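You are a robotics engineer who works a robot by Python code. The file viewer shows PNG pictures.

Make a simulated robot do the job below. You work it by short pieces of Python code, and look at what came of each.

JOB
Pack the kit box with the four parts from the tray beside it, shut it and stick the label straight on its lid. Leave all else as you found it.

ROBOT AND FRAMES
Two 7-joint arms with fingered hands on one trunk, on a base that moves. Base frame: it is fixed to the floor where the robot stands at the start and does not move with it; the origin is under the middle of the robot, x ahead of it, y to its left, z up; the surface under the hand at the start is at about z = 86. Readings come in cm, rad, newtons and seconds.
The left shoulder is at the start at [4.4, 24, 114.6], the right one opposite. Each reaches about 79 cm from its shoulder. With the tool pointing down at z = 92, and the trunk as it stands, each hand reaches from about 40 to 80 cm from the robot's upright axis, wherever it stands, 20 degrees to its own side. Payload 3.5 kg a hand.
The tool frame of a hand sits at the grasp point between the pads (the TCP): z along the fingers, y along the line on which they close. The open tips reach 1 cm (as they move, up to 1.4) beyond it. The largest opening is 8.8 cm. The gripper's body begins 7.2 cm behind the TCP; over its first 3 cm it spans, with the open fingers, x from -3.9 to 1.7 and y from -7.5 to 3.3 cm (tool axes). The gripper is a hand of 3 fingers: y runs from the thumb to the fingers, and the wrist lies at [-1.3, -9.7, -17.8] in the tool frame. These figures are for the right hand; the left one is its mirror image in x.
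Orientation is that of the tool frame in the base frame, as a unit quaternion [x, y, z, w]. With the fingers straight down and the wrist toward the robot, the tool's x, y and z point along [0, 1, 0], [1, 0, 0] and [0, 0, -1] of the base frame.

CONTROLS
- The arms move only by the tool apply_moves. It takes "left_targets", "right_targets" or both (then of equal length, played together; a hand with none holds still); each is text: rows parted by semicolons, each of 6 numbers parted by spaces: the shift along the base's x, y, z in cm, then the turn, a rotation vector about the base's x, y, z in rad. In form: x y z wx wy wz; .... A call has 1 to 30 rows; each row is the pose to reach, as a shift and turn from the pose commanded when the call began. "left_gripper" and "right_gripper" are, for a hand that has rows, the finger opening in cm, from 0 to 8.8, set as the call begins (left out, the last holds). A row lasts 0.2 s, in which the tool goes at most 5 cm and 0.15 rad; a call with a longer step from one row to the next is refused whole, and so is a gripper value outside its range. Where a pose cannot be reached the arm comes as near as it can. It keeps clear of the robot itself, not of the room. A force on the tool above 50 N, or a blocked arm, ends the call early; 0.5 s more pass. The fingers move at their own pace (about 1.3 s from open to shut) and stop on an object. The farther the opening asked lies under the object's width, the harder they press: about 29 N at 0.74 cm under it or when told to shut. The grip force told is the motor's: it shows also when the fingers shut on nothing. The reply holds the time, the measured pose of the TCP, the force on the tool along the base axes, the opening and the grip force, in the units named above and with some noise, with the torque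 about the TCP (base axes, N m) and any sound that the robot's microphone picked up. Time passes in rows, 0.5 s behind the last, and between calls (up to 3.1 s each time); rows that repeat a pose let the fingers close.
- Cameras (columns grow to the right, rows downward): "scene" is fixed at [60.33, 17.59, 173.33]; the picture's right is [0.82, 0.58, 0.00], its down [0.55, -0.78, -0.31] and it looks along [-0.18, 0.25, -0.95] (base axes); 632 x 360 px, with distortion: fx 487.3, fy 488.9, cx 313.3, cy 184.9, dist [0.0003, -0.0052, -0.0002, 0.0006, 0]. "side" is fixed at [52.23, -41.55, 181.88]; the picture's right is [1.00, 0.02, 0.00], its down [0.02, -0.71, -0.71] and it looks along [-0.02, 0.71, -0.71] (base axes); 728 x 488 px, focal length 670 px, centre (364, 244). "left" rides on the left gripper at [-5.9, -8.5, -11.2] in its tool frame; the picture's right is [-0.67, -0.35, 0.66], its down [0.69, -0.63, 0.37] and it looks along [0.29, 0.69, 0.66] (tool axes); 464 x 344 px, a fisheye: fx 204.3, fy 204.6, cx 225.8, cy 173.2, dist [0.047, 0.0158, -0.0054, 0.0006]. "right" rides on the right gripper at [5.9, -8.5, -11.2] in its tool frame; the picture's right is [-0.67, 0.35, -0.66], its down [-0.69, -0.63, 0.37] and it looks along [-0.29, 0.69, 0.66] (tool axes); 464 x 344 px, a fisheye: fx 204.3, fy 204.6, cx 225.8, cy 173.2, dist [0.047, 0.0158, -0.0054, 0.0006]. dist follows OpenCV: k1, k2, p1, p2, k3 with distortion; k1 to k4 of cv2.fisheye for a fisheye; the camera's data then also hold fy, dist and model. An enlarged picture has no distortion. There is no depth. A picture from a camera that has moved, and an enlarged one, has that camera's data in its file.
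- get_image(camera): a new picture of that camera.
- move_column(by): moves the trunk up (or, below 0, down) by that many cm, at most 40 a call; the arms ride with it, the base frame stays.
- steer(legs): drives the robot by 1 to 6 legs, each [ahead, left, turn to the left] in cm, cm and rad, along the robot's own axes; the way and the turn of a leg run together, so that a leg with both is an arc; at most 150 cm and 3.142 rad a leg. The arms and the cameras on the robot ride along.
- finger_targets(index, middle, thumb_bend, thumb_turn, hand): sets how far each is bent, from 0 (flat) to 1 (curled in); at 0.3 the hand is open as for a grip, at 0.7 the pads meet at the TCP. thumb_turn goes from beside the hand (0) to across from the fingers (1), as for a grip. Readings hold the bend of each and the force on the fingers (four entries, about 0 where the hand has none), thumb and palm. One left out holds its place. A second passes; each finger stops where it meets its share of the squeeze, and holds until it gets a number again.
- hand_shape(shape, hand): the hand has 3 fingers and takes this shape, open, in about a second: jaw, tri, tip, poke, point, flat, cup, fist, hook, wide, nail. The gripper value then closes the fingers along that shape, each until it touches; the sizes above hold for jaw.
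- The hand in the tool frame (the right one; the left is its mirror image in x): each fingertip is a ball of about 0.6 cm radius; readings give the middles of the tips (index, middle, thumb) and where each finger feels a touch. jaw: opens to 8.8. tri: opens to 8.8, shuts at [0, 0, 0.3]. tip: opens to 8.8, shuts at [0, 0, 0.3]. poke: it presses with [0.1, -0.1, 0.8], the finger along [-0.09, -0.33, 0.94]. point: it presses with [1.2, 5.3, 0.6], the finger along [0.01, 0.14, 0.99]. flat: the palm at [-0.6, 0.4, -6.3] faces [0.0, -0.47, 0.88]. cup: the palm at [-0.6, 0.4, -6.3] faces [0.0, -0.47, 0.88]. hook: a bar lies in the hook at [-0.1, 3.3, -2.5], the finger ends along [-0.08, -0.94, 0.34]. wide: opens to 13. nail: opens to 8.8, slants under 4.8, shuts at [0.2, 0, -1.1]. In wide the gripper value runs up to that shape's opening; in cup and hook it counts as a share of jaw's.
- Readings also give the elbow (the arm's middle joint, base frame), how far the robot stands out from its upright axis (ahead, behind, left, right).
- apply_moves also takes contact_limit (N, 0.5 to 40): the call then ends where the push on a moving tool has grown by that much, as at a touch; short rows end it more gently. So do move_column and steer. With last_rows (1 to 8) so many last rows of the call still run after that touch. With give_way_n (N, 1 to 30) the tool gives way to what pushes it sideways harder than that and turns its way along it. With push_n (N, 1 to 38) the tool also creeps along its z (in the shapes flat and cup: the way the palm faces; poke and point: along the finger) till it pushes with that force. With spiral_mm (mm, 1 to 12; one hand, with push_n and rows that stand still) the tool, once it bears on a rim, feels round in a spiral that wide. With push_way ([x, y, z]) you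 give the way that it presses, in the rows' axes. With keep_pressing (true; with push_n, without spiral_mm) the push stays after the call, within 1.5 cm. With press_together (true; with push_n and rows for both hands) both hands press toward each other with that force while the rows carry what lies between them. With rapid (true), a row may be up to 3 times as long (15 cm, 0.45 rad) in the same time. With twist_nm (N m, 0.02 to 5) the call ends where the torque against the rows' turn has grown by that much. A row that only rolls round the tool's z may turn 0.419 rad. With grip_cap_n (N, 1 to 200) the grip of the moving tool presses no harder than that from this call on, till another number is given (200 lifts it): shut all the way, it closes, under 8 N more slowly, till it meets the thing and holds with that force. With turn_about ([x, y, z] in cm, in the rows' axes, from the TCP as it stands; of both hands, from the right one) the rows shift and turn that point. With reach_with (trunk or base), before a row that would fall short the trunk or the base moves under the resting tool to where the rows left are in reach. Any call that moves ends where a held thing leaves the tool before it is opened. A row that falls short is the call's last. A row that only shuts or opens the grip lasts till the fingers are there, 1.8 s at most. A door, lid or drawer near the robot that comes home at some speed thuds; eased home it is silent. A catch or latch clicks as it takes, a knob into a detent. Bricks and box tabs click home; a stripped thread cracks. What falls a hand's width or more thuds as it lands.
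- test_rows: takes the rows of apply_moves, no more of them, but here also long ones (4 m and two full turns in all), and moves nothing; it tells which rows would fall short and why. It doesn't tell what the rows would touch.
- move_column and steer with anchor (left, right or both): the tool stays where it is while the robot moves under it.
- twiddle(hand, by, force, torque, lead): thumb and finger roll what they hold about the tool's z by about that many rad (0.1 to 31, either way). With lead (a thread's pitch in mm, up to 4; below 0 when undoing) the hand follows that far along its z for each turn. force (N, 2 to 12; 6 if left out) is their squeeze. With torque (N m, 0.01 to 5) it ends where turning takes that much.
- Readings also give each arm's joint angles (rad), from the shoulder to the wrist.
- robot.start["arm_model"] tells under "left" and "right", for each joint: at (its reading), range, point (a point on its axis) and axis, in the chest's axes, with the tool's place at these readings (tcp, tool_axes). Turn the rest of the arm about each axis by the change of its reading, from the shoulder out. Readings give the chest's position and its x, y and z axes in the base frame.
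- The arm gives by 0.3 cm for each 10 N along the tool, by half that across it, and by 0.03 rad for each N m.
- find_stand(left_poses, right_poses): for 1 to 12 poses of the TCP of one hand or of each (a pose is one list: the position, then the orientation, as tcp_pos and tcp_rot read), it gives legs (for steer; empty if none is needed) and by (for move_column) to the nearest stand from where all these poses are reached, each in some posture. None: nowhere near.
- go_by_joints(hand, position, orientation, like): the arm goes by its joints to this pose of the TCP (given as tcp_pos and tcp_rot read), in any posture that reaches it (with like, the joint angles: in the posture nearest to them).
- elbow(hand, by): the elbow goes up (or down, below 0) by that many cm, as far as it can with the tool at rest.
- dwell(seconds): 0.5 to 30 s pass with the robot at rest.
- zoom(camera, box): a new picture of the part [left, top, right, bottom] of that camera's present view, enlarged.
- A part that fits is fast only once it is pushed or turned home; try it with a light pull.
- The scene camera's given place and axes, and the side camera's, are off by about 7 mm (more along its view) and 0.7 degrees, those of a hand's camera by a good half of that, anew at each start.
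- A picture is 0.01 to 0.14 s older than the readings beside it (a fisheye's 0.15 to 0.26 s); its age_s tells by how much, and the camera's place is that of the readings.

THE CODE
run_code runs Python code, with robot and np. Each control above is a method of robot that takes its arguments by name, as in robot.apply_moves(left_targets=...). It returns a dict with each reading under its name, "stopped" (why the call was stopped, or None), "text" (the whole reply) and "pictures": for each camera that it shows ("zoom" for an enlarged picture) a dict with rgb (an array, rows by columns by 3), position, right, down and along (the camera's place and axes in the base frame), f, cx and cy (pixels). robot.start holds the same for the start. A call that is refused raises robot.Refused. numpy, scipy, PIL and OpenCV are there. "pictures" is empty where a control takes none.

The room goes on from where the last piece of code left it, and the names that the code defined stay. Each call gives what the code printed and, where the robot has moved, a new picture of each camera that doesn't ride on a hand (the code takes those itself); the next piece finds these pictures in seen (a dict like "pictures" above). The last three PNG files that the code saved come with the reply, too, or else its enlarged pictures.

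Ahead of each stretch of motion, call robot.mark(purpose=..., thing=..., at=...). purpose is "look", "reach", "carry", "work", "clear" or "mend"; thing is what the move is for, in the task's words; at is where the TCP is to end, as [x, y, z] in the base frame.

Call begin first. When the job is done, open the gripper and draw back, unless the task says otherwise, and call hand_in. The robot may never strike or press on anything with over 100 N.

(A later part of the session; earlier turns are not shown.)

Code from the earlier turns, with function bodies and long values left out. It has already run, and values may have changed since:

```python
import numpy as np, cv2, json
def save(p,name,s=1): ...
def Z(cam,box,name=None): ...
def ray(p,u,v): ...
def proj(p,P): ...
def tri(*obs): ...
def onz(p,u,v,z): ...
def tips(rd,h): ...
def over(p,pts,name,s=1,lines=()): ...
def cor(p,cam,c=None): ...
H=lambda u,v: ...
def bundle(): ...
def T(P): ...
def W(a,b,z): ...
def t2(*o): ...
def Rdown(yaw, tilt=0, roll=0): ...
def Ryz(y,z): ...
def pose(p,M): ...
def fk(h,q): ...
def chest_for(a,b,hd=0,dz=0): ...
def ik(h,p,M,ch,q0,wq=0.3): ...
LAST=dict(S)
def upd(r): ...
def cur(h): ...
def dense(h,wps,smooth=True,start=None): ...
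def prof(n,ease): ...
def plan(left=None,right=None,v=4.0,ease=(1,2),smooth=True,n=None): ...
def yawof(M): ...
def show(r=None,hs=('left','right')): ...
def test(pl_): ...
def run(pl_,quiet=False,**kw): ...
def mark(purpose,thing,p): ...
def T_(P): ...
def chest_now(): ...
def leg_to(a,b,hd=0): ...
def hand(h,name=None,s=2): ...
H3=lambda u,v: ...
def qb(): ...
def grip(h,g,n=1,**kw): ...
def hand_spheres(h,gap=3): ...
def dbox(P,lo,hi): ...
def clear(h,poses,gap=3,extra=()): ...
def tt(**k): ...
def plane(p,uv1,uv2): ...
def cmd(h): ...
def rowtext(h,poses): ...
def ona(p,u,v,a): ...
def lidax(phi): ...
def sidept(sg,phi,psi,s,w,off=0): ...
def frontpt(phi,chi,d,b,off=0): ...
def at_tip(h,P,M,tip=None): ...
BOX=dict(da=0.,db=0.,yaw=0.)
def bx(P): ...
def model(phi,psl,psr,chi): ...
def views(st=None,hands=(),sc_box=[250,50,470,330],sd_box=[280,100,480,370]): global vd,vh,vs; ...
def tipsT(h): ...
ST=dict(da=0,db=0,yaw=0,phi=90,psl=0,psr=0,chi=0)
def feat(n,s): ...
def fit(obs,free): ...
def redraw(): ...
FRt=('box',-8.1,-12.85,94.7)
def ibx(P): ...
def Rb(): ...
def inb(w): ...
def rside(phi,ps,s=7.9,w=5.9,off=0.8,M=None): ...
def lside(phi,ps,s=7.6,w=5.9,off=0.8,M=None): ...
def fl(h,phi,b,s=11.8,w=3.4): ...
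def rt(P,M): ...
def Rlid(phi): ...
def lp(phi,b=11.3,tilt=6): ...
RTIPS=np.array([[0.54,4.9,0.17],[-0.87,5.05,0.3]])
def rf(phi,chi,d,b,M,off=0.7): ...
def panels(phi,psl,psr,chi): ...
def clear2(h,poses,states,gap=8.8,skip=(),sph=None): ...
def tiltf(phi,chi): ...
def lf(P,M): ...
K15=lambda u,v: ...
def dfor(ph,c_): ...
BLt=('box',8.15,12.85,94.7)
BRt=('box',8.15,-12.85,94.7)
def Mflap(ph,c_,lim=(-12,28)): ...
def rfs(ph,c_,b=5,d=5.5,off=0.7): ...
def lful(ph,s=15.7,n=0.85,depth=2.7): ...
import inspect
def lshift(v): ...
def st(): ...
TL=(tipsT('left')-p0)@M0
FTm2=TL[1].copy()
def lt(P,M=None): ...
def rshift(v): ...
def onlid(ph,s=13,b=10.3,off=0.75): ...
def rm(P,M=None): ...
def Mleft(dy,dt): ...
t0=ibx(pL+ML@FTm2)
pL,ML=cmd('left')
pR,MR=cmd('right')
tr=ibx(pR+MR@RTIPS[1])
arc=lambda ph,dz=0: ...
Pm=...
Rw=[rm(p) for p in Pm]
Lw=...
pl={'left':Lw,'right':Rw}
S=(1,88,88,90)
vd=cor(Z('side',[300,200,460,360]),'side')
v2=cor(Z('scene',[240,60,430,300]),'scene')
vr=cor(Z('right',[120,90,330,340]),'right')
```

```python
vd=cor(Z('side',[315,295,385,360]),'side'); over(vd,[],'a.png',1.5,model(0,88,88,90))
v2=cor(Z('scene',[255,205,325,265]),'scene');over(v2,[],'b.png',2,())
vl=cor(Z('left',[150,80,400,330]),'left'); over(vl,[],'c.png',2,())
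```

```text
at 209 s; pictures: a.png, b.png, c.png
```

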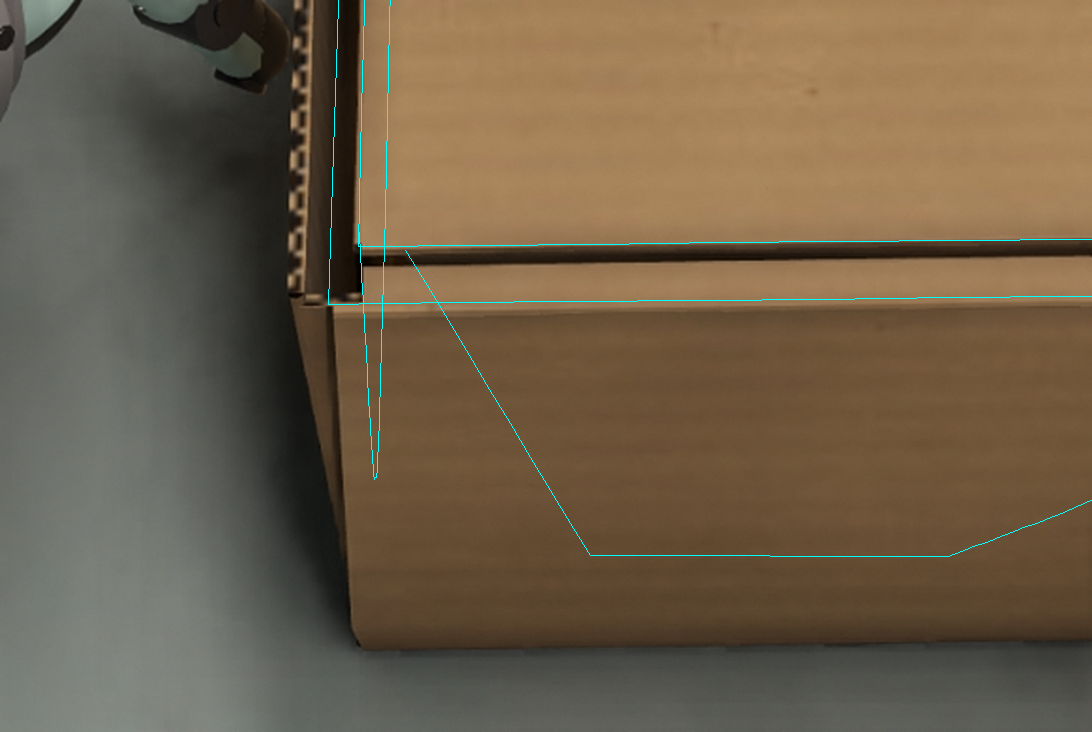

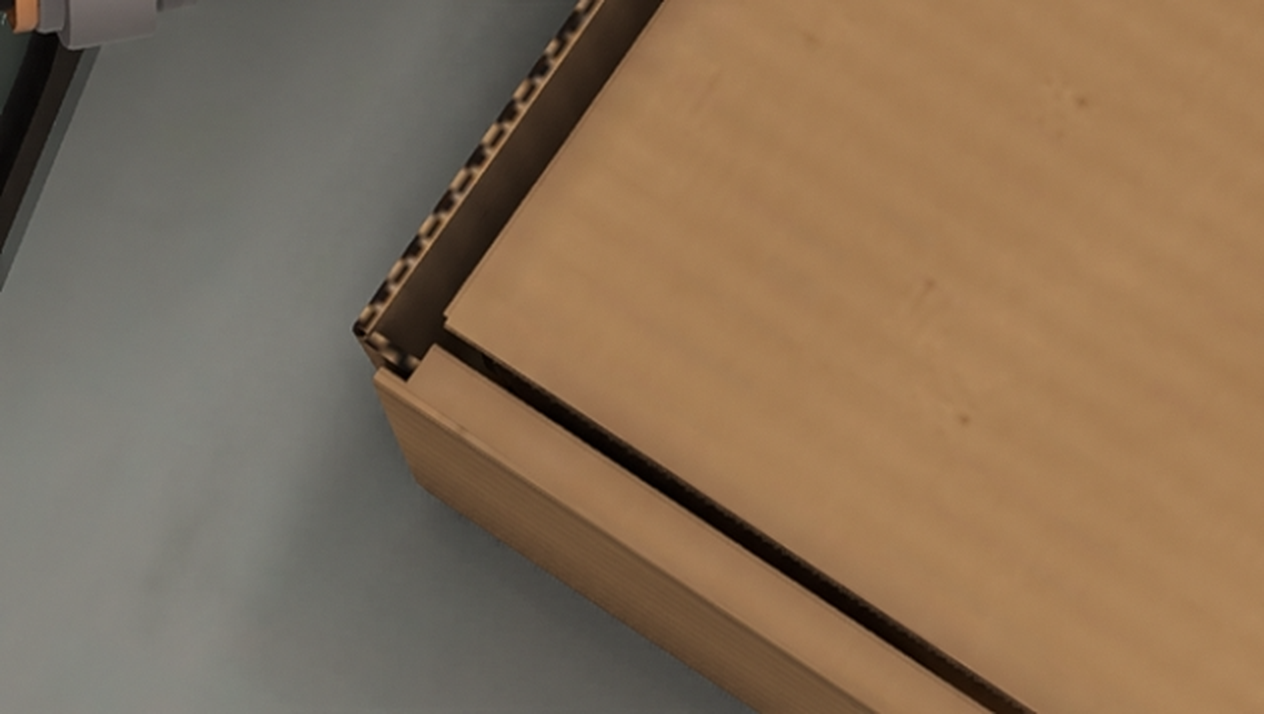

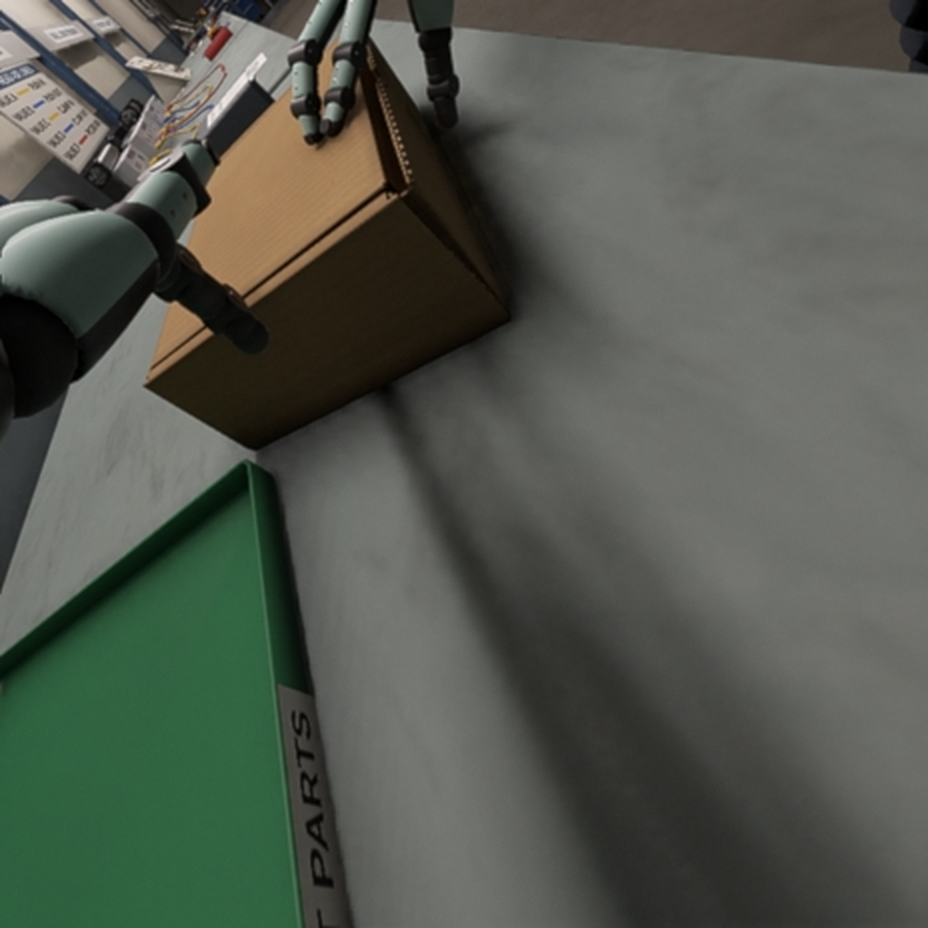

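```python
pR,MR=cmd('right')
Rw=[rshift((0,0,-z)) for z in (0.3,0.6,0.9,1.15)]
mark('work','lid of the kit box',Rw[-1][0])
r=run({'right':Rw},contact_limit=7)
st()
vd=cor(Z('side',[300,200,460,360]),'side'); over(vd,[],'a.png',1.5,())
v2=cor(Z('scene',[240,60,430,300]),'scene');over(v2,[],'b.png',2,())
```

```text
stopped: stopped in row 4 (right hand): the force on the tool changed by as much as was asked; the commanded pose now lies on the row's line, as far along as the tool got t 211.0 []
right [-5.93  1.84 91.34] y [0.54 0.47 0.7 ] z [ 0.64  0.31 -0.7 ] F [2.6 2.  9.2] gap 8.53 grip 0.1 ff [8.3, 1.3, 0.1, 0.0, 0.0, 0.1] elbow [-26. -37. 102.] q [ 1.1   0.69 -1.35  1.98 -0.12 -1.1   1.77]
[[-3.2, 18.27, 96.51], [-0.23, 13.33, 100.57], [-5.64, 16.63, 101.46]]
[[-6.16, 3.65, 94.53], [-5.07, 2.65, 94.57], [-9.82, -2.62, 87.71]]
[0.55, 0.0, 0.34, 0.16] [0.32, 0.31, 0.29, 0.97]
left touch [None, [0.07, 13.29, 100.82], None] Fbox [0.2 0.1 1.1]
right touch [[-6.17, 3.61, 94.22], [-5.0, 2.65, 94.16], None] Fbox [2.  2.5 9.2]
at 211 s; pictures: scene, side, a.png, b.png
```

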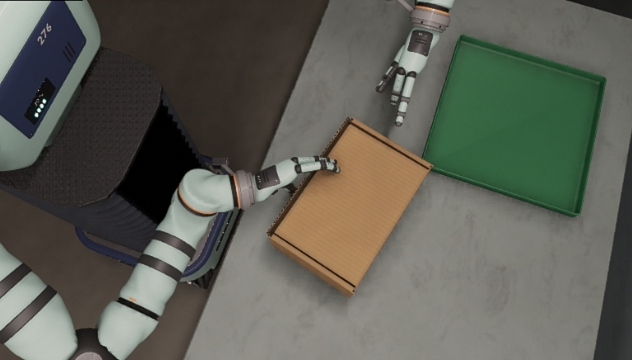

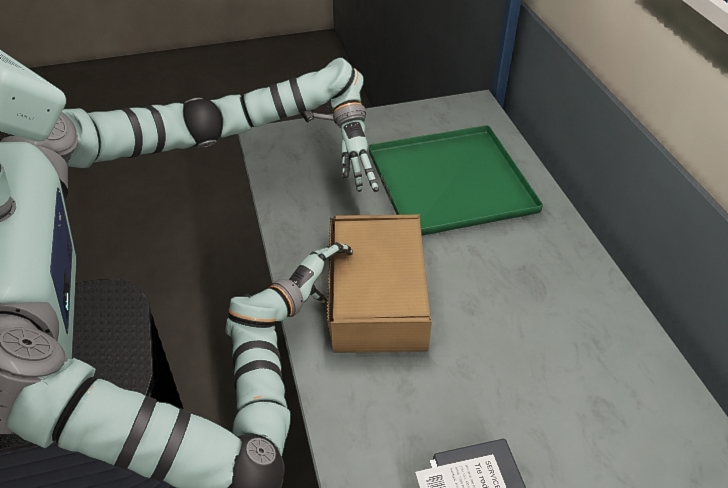

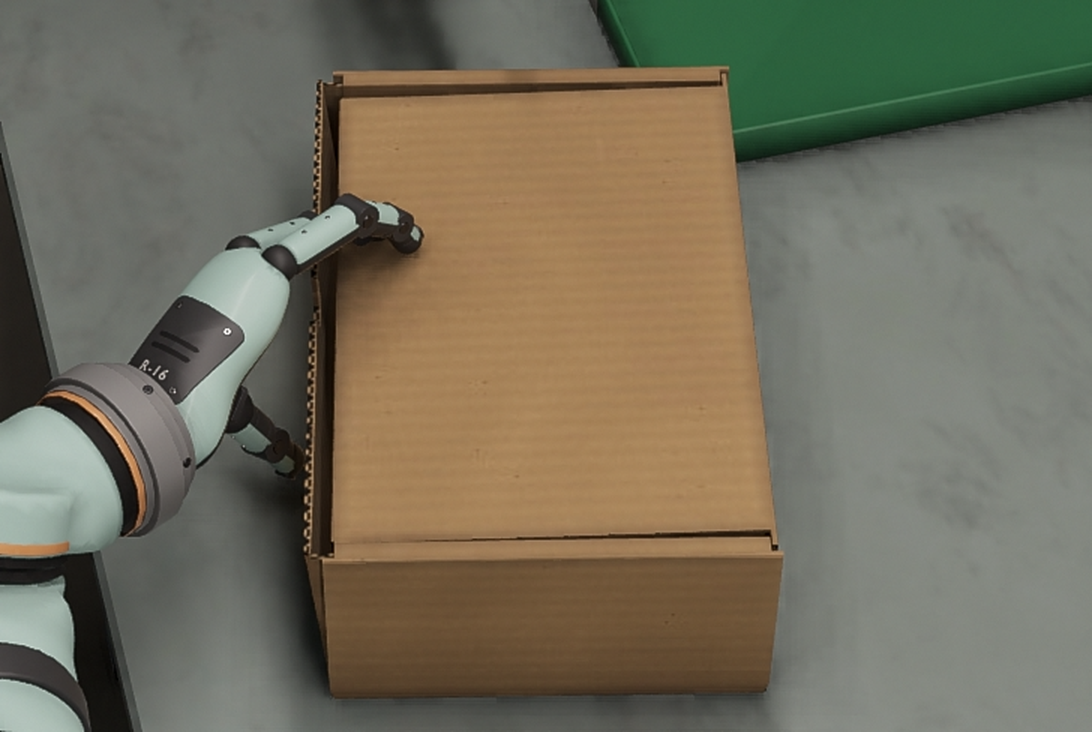

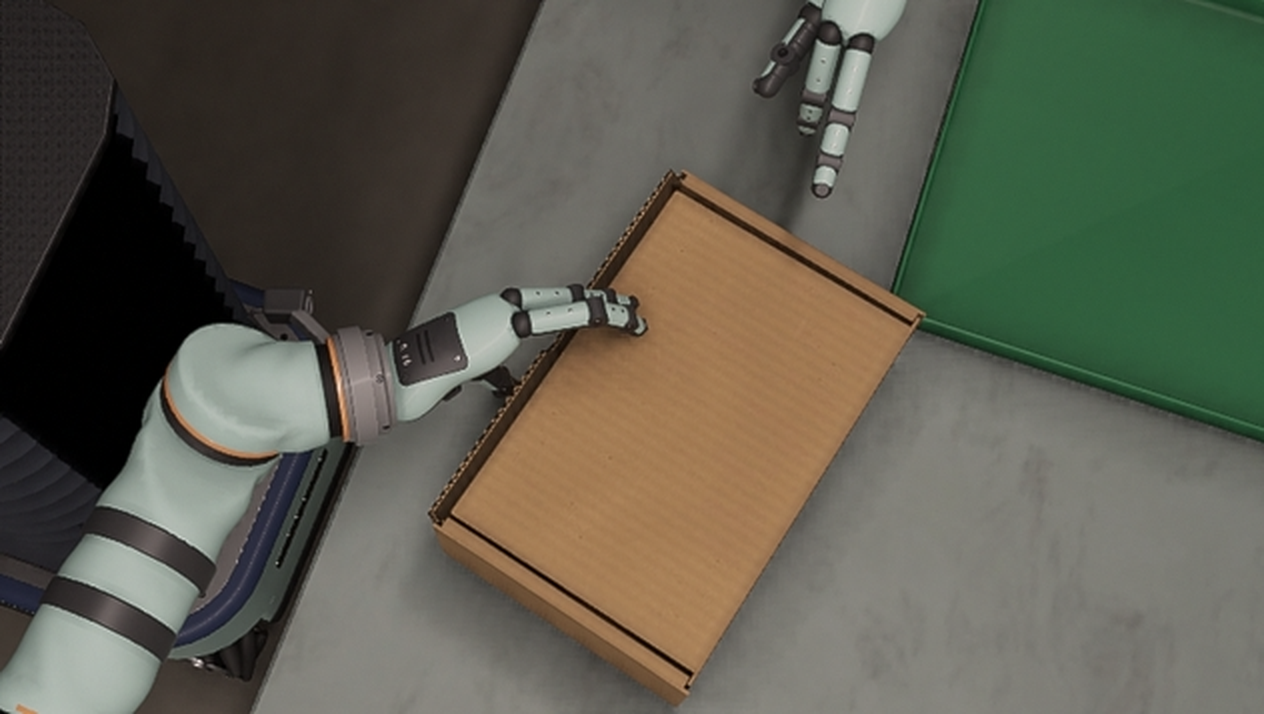

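```python
pL,ML=cmd('left');t0=ibx(pL+ML@FTm2);print(t0)
way=[lt((-5.5,12.8,99.6)),lt((-9.6,11.4,97.3)),lt((-10.3,10.3,94.6)),lt((-9.7,10.1,93.8))]
pl=plan(left=way,v=3.0,ease=(1,1));pl['left']+=[lt((a,10.1,93.8)) for a in (-9.2,-8.8,-8.5,-8.35)]
test(pl)
for p,M in pl['left']: print([ibx(p+M@t).round(1).tolist() for t in TL])
mark('work','front wall of the kit box',pl['left'][-1][0])
r=run(pl);show(None,('right',))
st()
vd=cor(Z('side',[300,200,460,360]),'side'); over(vd,[],'a.png',1.5,())
v2=cor(Z('scene',[240,60,430,300]),'scene');over(v2,[],'b.png',2,())
```

```text
[ -0.14077144  13.53259691 100.4103983 ]
{'left': 10} every row is in reach
left fingertips at the last pose, as now bent (base frame): [[41.1, 54.4, 90.0], [44.4, 49.6, 93.9], [38.7, 52.6, 94.8]]
[[-4.6, 18.2, 96.4], [-1.6, 13.4, 100.4], [-7.1, 16.5, 101.3]]
[[-7.5, 17.8, 95.9], [-4.4, 13.0, 99.9], [-10.0, 16.1, 100.8]]
[[-10.2, 17.1, 95.1], [-7.1, 12.3, 99.0], [-12.7, 15.4, 100.0]]
[[-12.5, 16.3, 93.6], [-9.4, 11.5, 97.5], [-15.0, 14.6, 98.5]]
[[-13.3, 15.2, 91.1], [-10.3, 10.4, 95.0], [-15.9, 13.5, 96.0]]
[[-12.7, 14.9, 89.9], [-9.7, 10.1, 93.8], [-15.2, 13.2, 94.8]]
[[-12.2, 14.9, 89.9], [-9.2, 10.1, 93.8], [-14.7, 13.2, 94.8]]
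[[-11.8, 14.9, 89.9], [-8.8, 10.1, 93.8], [-14.3, 13.2, 94.8]]
[[-11.5, 14.9, 89.9], [-8.5, 10.1, 93.8], [-14.0, 13.2, 94.8]]
[[-11.4, 14.9, 89.9], [-8.4, 10.1, 93.8], [-13.9, 13.2, 94.8]]
stopped: None t 213.4 []
left [-5.38 19.34 89.54] y [ 0.05 -0.94  0.33] z [ 0.02 -0.33 -0.94] F [-2.9  2.2  1.4] gap 4.24 grip 1.7 ff [0.0, 3.7, 0.0, 0.1, 0.0, 0.1] elbow [-33.  40.  98.] q [ 0.74  0.74 -0.23  1.39  2.29 -1.77 -0.62]
right [-5.95  1.83 91.39] y [0.54 0.48 0.69] z [ 0.64  0.31 -0.71] F [2.3 0.4 9.6] gap 8.55 grip 0.0 ff [9.2, 0.6, 0.0, 0.0, 0.1, 0.0] elbow [-26. -37. 102.] q [ 1.11  0.7  -1.35  1.97 -0.11 -1.09  1.76]
[[-11.56, 14.96, 89.89], [-8.99, 9.96, 93.88], [-14.03, 13.37, 94.85]]
[[-6.21, 3.55, 94.49], [-5.04, 2.72, 94.78], [-9.89, -2.77, 87.79]]
[0.55, 0.0, 0.34, 0.16] [0.32, 0.3, 0.3, 0.97]
left touch [None, [-8.55, 9.59, 94.05], None] Fbox [-3.4  1.4  1.4]
right touch [[-6.13, 3.59, 94.2], [-5.08, 2.79, 94.23], None] Fbox [2.1 0.9 9.6]
at 213 s; pictures: scene, side, a.png, b.png
```

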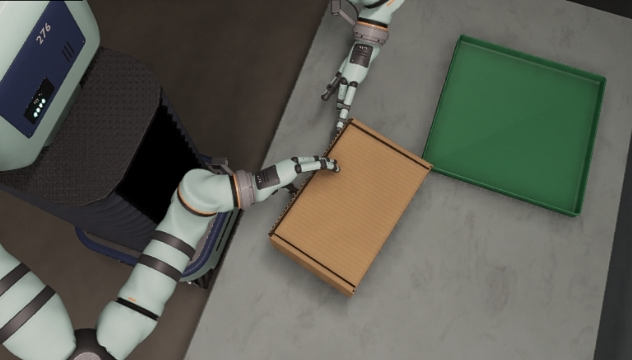

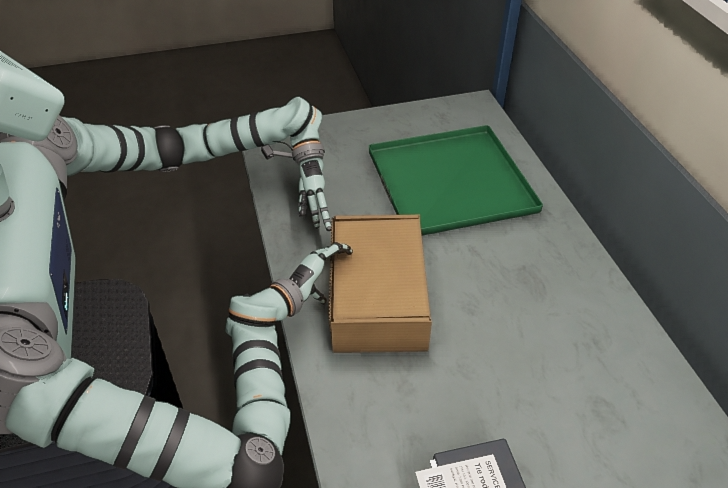

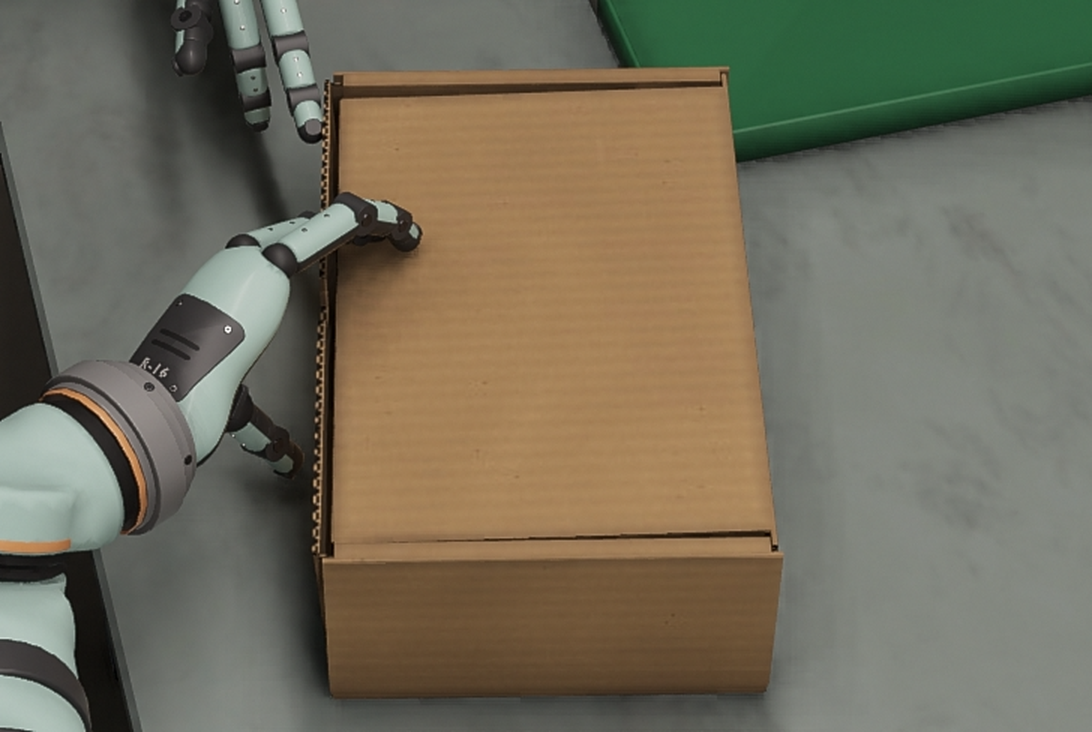

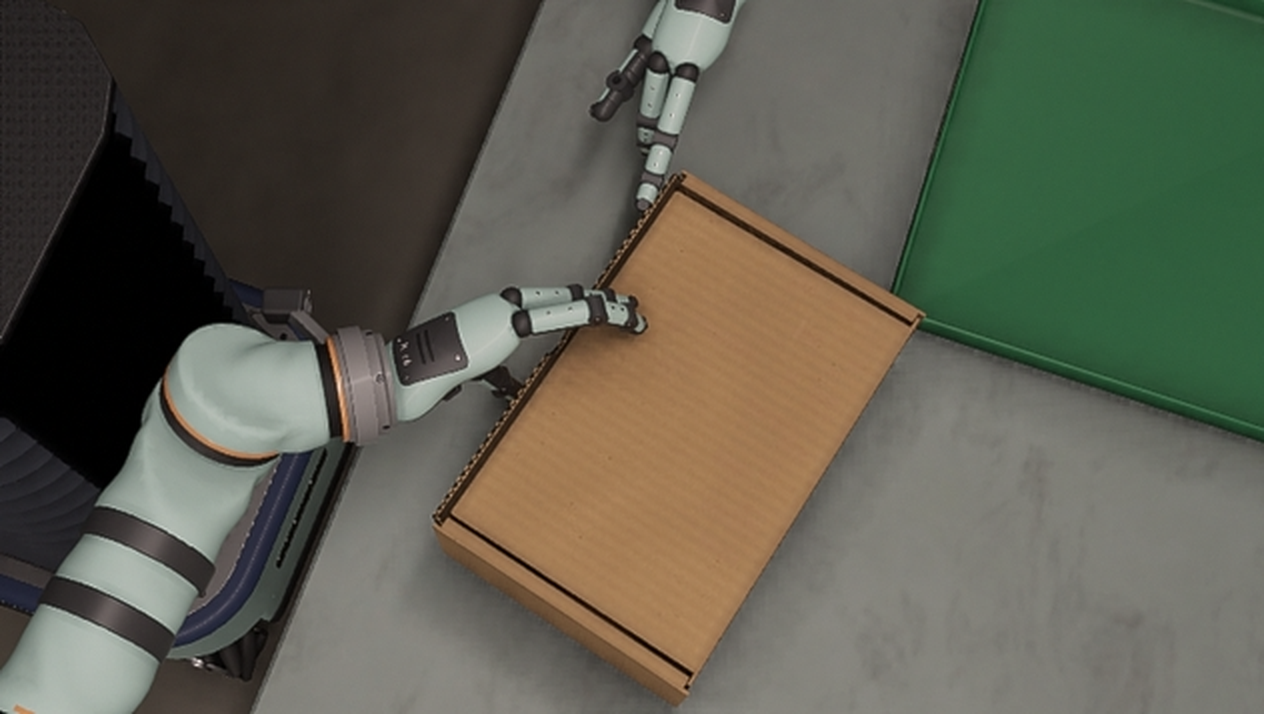

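```python
pL,ML=cmd('left')
r=run({'left':[lshift((0.25,0,0)),lshift((0.5,0,0)),lshift((0.6,0,0))]});show(None,('right',))
st()
vd=cor(Z('side',[300,200,460,360]),'side'); over(vd,[],'a.png',1.5,())
v2=cor(Z('scene',[240,60,430,300]),'scene');over(v2,[],'b.png',2,())
```

```text
stopped: None t 214.2 []
left [-4.83 19.14 89.54] y [ 0.05 -0.94  0.33] z [ 0.02 -0.33 -0.94] F [-4.6  3.1  0.4] gap 4.24 grip 3.0 ff [0.1, 5.3, 0.0, 0.0, 0.0, 0.0] elbow [-32.  39.  98.] q [ 0.76  0.73 -0.24  1.36  2.29 -1.77 -0.63]
right [-5.96  1.85 91.39] y [0.54 0.48 0.69] z [ 0.64  0.31 -0.71] F [ 2.4  0.  10.1] gap 8.48 grip 0.2 ff [9.0, 0.2, 0.0, 0.0, 0.0, 0.1] elbow [-26. -37. 102.] q [ 1.11  0.7  -1.35  1.97 -0.11 -1.09  1.76]
[[-10.98, 14.91, 89.9], [-8.58, 9.9, 93.86], [-13.46, 13.32, 94.85]]
[[-6.23, 3.57, 94.49], [-5.05, 2.74, 94.78], [-9.9, -2.76, 87.79]]
[0.55, 0.0, 0.34, 0.16] [0.32, 0.3, 0.3, 0.97]
left touch [None, [-8.18, 9.51, 94.02], None] Fbox [-5.2  1.9  0.4]
right touch [[-6.21, 3.59, 94.17], None, None] Fbox [ 2.3  0.6 10.1]
at 214 s; pictures: scene, side, a.png, b.png
```

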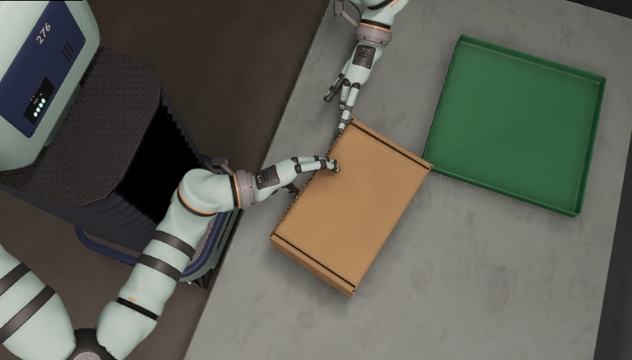

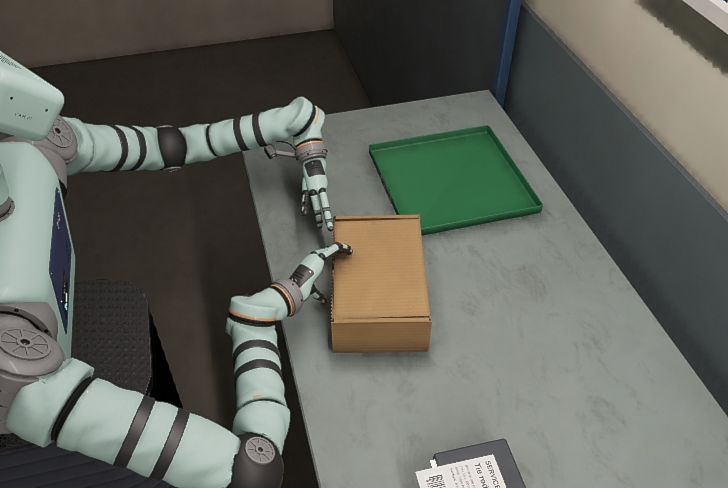

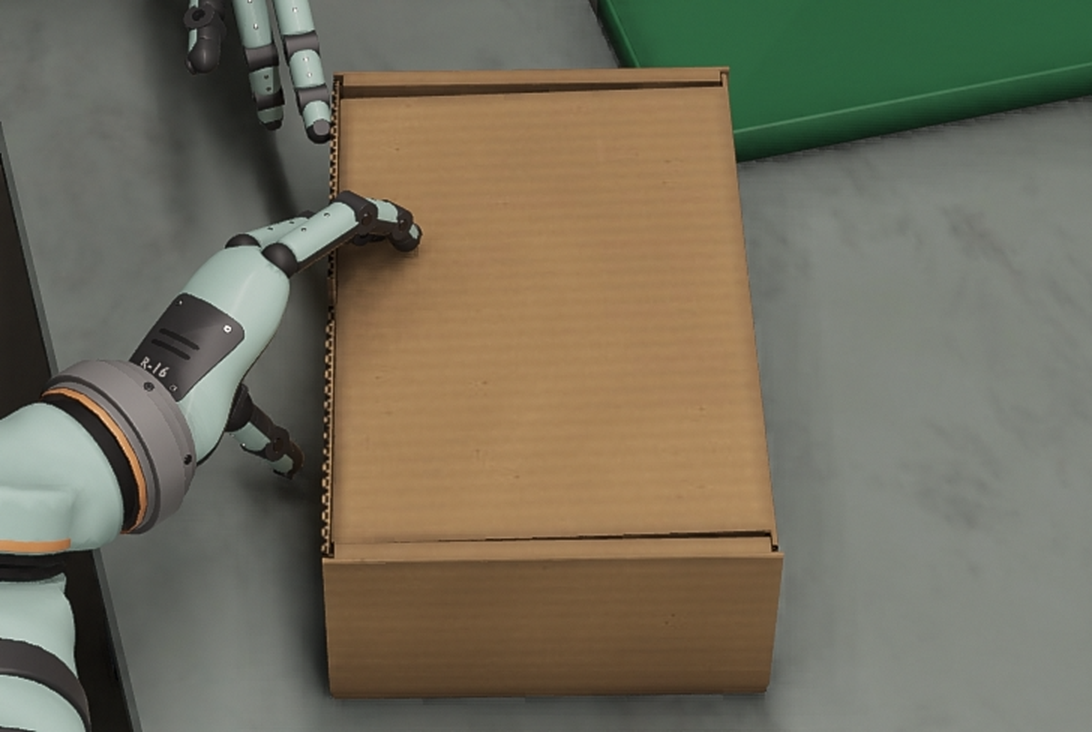

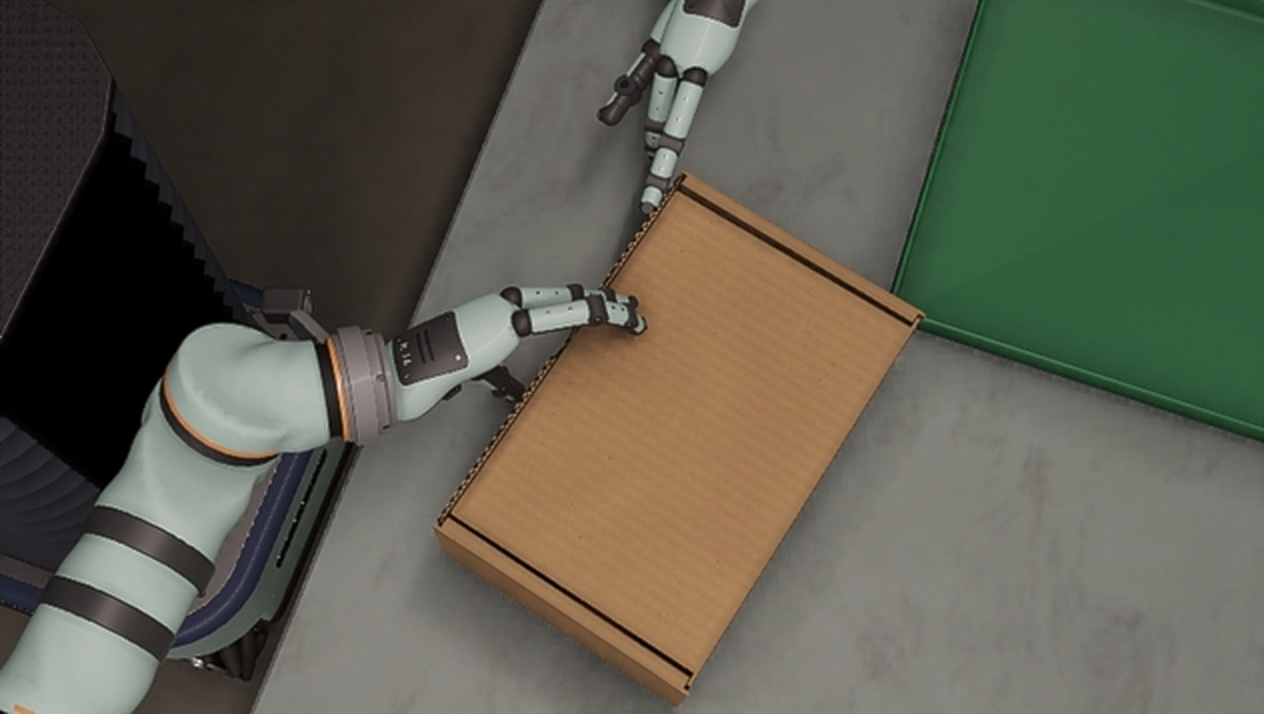

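```python
vd=cor(Z('side',[390,400,560,488]),'side'); over(vd,[],'a.png',1.5,())
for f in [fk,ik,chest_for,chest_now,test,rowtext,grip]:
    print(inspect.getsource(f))
am=robot.start['arm_model']['right']
print([ (j['range']) for j in am['joints']] if 'joints' in am else am)
print([k for k in LAST if not k.startswith(('left','right'))])
for k in LAST:
    if not k.startswith(('left','right')): print(k,LAST[k])
import glob;print(sorted(glob.glob('*.png')))
```

```text
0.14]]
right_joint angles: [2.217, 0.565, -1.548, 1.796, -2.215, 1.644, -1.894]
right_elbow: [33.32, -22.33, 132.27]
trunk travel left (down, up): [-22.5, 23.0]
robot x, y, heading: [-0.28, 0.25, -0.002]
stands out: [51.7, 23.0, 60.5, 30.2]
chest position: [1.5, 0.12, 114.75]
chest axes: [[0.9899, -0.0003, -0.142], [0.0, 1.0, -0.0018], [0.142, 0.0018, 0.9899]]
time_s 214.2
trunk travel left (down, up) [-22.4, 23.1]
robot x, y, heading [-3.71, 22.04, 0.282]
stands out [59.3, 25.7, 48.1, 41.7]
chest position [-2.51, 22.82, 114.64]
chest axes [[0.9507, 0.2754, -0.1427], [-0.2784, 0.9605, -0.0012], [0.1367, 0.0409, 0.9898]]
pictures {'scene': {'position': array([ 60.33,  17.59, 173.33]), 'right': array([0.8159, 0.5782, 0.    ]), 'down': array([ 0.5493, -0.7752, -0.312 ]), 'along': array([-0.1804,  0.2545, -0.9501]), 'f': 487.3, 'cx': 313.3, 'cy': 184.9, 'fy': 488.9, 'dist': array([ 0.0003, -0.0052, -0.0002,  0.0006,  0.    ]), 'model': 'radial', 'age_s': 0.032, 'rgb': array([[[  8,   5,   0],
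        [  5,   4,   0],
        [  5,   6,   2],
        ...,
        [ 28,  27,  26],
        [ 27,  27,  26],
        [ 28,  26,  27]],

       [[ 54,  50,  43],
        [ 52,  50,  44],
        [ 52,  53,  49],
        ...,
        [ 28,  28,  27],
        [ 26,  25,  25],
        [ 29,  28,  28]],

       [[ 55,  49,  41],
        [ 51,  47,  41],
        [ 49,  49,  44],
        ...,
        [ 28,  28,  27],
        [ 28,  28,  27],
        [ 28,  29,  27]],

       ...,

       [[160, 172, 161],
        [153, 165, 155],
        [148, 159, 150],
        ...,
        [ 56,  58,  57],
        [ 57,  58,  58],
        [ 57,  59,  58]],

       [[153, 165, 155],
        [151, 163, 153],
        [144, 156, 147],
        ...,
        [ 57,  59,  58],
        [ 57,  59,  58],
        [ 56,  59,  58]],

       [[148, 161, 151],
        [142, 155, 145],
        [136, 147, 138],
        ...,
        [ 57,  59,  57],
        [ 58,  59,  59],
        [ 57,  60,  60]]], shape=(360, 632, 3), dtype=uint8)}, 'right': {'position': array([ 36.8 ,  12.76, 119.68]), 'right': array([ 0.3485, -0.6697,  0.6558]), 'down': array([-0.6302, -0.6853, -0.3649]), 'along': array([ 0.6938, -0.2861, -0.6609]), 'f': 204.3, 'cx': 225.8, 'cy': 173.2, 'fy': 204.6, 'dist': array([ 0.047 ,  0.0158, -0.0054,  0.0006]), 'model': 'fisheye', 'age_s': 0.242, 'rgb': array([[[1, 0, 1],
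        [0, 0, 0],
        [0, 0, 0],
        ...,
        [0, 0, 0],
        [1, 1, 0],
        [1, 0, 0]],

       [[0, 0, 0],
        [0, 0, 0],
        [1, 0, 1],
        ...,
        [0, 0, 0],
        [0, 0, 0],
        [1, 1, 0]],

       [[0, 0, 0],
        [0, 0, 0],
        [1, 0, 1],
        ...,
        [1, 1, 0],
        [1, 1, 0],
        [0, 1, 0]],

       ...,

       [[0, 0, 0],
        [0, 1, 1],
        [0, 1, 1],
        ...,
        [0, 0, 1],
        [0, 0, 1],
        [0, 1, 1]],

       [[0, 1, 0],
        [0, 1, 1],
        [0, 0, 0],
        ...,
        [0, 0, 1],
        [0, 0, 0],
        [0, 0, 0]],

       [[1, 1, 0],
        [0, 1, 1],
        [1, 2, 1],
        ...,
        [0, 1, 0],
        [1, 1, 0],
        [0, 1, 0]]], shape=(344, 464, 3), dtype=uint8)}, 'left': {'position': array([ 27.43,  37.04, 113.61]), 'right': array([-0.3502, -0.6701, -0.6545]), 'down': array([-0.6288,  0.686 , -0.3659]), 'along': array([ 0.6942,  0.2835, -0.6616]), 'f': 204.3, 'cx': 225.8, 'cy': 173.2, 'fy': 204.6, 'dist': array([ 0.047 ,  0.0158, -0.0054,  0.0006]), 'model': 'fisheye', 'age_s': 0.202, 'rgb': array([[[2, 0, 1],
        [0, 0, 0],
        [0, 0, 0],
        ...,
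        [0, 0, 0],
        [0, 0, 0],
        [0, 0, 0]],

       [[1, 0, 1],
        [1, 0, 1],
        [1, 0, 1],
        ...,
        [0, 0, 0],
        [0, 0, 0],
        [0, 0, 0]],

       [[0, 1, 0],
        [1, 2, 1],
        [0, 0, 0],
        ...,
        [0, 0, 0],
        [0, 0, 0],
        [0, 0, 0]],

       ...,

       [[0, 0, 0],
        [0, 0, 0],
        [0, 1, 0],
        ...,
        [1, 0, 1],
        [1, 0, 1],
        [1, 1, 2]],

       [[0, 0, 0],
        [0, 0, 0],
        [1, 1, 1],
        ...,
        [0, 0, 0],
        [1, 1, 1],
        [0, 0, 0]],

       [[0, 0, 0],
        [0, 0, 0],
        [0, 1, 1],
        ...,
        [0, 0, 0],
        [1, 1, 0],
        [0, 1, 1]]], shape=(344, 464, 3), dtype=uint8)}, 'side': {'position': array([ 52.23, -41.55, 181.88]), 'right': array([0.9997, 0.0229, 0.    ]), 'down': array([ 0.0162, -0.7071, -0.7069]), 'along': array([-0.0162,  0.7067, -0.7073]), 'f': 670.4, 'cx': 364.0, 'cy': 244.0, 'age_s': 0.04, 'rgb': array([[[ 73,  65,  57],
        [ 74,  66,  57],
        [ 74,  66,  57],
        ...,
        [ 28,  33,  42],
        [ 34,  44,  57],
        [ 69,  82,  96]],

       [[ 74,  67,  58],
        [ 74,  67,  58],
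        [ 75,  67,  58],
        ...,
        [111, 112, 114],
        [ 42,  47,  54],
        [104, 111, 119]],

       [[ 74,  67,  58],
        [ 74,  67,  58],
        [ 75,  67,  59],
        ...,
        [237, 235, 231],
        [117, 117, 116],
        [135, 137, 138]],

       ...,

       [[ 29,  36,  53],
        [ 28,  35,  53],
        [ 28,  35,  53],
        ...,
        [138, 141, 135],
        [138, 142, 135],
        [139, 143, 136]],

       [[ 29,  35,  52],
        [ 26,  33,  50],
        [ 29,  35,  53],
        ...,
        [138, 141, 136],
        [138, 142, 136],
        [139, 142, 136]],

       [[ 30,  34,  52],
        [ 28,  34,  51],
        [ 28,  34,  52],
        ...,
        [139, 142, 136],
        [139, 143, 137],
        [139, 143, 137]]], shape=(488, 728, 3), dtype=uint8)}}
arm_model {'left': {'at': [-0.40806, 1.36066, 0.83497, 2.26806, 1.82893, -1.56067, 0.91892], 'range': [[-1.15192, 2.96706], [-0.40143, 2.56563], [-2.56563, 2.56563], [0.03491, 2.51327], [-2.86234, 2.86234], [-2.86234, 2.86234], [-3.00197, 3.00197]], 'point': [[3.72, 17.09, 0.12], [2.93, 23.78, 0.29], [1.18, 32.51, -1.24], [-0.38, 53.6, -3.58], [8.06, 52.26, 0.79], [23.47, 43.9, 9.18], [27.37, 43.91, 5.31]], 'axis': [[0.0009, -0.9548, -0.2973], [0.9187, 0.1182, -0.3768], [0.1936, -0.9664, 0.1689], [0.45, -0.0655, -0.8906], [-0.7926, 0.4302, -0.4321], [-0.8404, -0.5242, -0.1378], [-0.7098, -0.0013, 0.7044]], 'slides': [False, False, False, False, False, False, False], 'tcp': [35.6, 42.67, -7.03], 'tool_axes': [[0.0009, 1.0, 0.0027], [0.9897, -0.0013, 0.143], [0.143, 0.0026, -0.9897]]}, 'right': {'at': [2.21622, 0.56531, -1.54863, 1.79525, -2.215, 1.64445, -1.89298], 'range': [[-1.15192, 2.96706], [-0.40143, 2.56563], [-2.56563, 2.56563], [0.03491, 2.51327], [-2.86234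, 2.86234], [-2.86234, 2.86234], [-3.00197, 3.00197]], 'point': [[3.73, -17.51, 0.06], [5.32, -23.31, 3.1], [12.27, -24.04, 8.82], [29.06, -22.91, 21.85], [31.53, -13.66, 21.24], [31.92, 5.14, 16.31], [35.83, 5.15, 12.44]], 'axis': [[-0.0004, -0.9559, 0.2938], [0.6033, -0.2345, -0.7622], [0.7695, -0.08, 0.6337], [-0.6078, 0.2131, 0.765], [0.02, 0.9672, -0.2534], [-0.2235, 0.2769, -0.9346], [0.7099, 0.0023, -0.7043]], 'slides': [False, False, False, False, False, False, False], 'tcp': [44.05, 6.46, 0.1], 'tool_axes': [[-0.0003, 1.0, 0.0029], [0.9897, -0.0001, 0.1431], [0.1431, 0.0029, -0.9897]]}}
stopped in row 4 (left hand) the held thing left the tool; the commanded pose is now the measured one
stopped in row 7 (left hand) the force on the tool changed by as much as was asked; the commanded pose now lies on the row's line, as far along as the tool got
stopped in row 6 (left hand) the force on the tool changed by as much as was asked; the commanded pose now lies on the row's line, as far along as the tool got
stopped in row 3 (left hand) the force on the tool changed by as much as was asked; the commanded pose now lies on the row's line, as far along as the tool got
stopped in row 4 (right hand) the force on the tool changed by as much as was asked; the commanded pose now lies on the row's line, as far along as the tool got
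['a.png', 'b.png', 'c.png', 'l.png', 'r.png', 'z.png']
at 214 s; pictures: a.png
```

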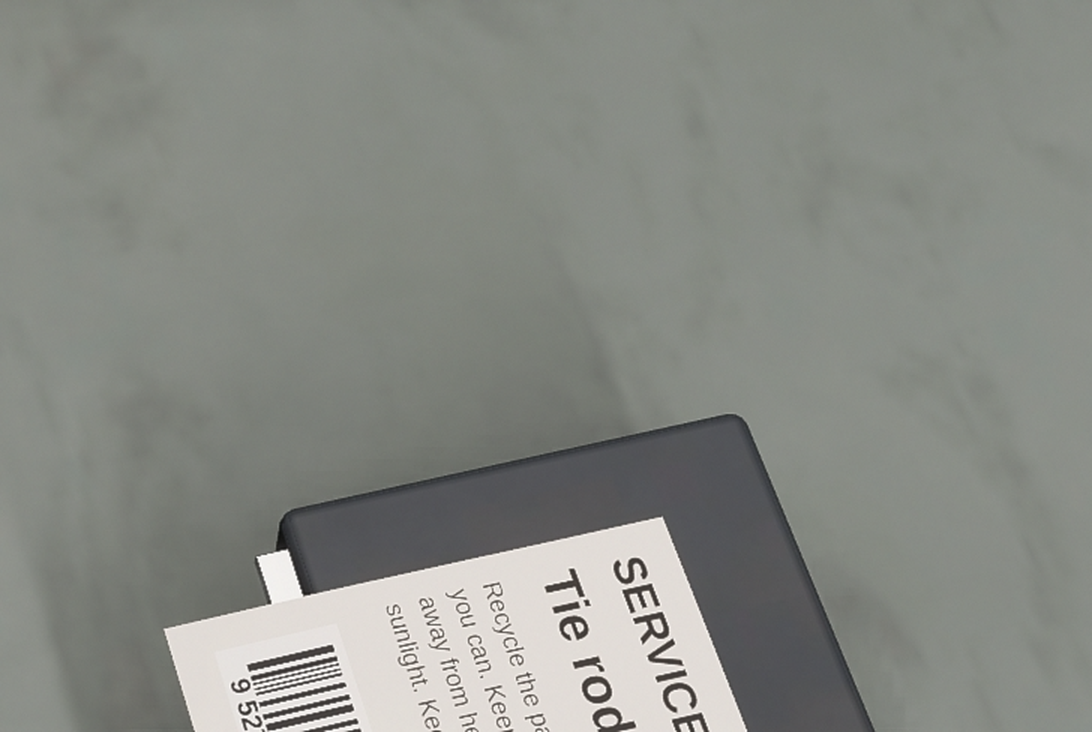

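```python
def tq(h,ps):
    return robot.test_rows(**{h+'_targets':rowtext(h,ps)})['text'].split('\n')[0][:330]
pR,MR=cmd('right')
for tilt in (55,65,75):
    Mp=Rdown(-2.5,tilt)
    print(tilt,'pick',tq('right',[(pR+[-3,-3,6],MR),(np.array([-9,-25,100.]),Rdown(15,tilt)),(np.array([-9,-42.5,93.75]),Mp),(np.array([-3.2,-42.5,93.75]),Mp),(np.array([-8,-42.5,99]),Mp)]))
    Mq=Rdown(BOX['yaw'],tilt-10)
    print(tilt,'place',tq('right',[(pR+[-3,-3,6],MR),(bx(np.array([-4.5,0,97.])),Mq)]))
```

```text
55 pick every row is in reach
55 place every row is in reach
65 pick every row is in reach
65 place every row is in reach
75 pick every row is in reach
75 place every row is in reach
at 214 s; pictures: scene, side
```

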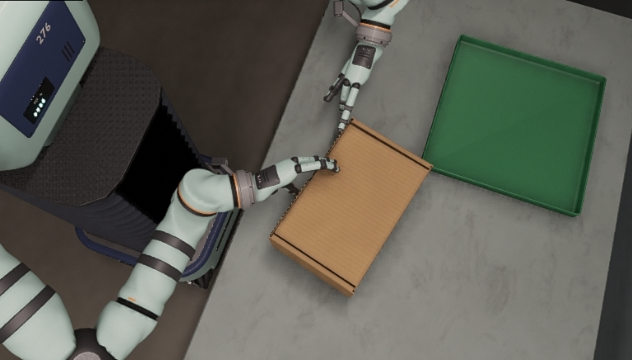

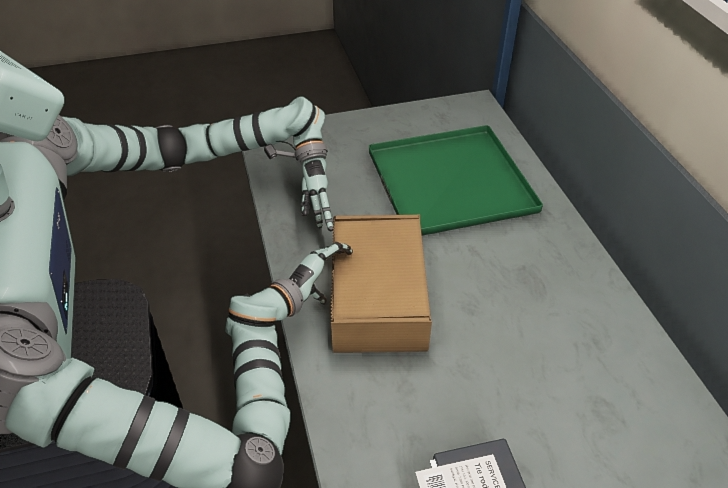

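```python
pL,ML=cmd('left');pR,MR=cmd('right')
Lw=[lshift(v) for v in ((-0.9,0,0),(-1.8,0.4,1.0),(-2.2,1.5,3.0),(-1.8,3.0,5.0),(-1.2,4.0,6.3))]
Rw=[rshift(v) for v in ((0,0,0.1),(-0.1,0,1.0),(-0.6,-0.3,2.6),(-1.6,-1.2,4.2),(-2.6,-2.2,5.2))]
pl={'left':Lw,'right':Rw};test(pl)
mark('clear','kit box',Rw[-1][0])
r=run(pl)
st()
vd=cor(Z('side',[300,200,460,360]),'side'); over(vd,[],'a.png',1.5,())
v2=cor(Z('scene',[240,60,430,300]),'scene');over(v2,[],'b.png',2,())
vl=cor(Z('left',[150,80,400,330]),'left'); over(vl,[],'c.png',2,())
```

```text
{'left': 5, 'right': 5} every row is in reach
left fingertips at the last pose, as now bent (base frame): [[40.4, 58.4, 96.3], [43.1, 53.5, 100.2], [38.0, 56.6, 101.1]]
right fingertips at the last pose, as now bent (base frame): [[44.1, 41.1, 99.3], [45.3, 40.4, 99.6], [40.6, 34.6, 92.7]]
stopped: None t 215.7 []
left [-4.95 23.27 95.97] y [ 0.06 -0.94  0.32] z [ 0.02 -0.32 -0.95] F [-0.6  0.4  0.2] gap 4.24 grip 0.1 ff [0.0, 0.0, 0.1, 0.0, 0.1, 0.0] elbow [-32.  42. 102.] q [ 0.82  0.88 -0.22  1.37  2.46 -1.86 -0.53]
right [-8.82  0.56 96.1 ] y [0.54 0.49 0.68] z [ 0.63  0.3  -0.72] F [0.  0.7 0.1] gap 8.61 grip 0.2 ff [0.1, 0.1, 0.0, 0.0, 0.0, 0.0] elbow [-26. -39. 105.] q [ 1.14  0.78 -1.29  2.19  0.08 -1.24  1.7 ]
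[[-12.11, 18.88, 96.31], [-9.06, 14.05, 100.19], [-14.55, 17.23, 101.27]]
[[-8.64, 1.82, 99.24], [-7.46, 0.8, 99.43], [-12.36, -4.77, 92.55]]
[0.55, 0.0, 0.34, 0.16] [0.3, 0.3, 0.3, 0.97]
left touch [None, [-9.24, 13.49, 100.4], None] Fbox [-0.7  0.2  0.2]
right touch [[-8.63, 1.66, 98.83], None, None] Fbox [-0.2  0.7  0.1]
at 216 s; pictures: scene, side, a.png, b.png, c.png
```

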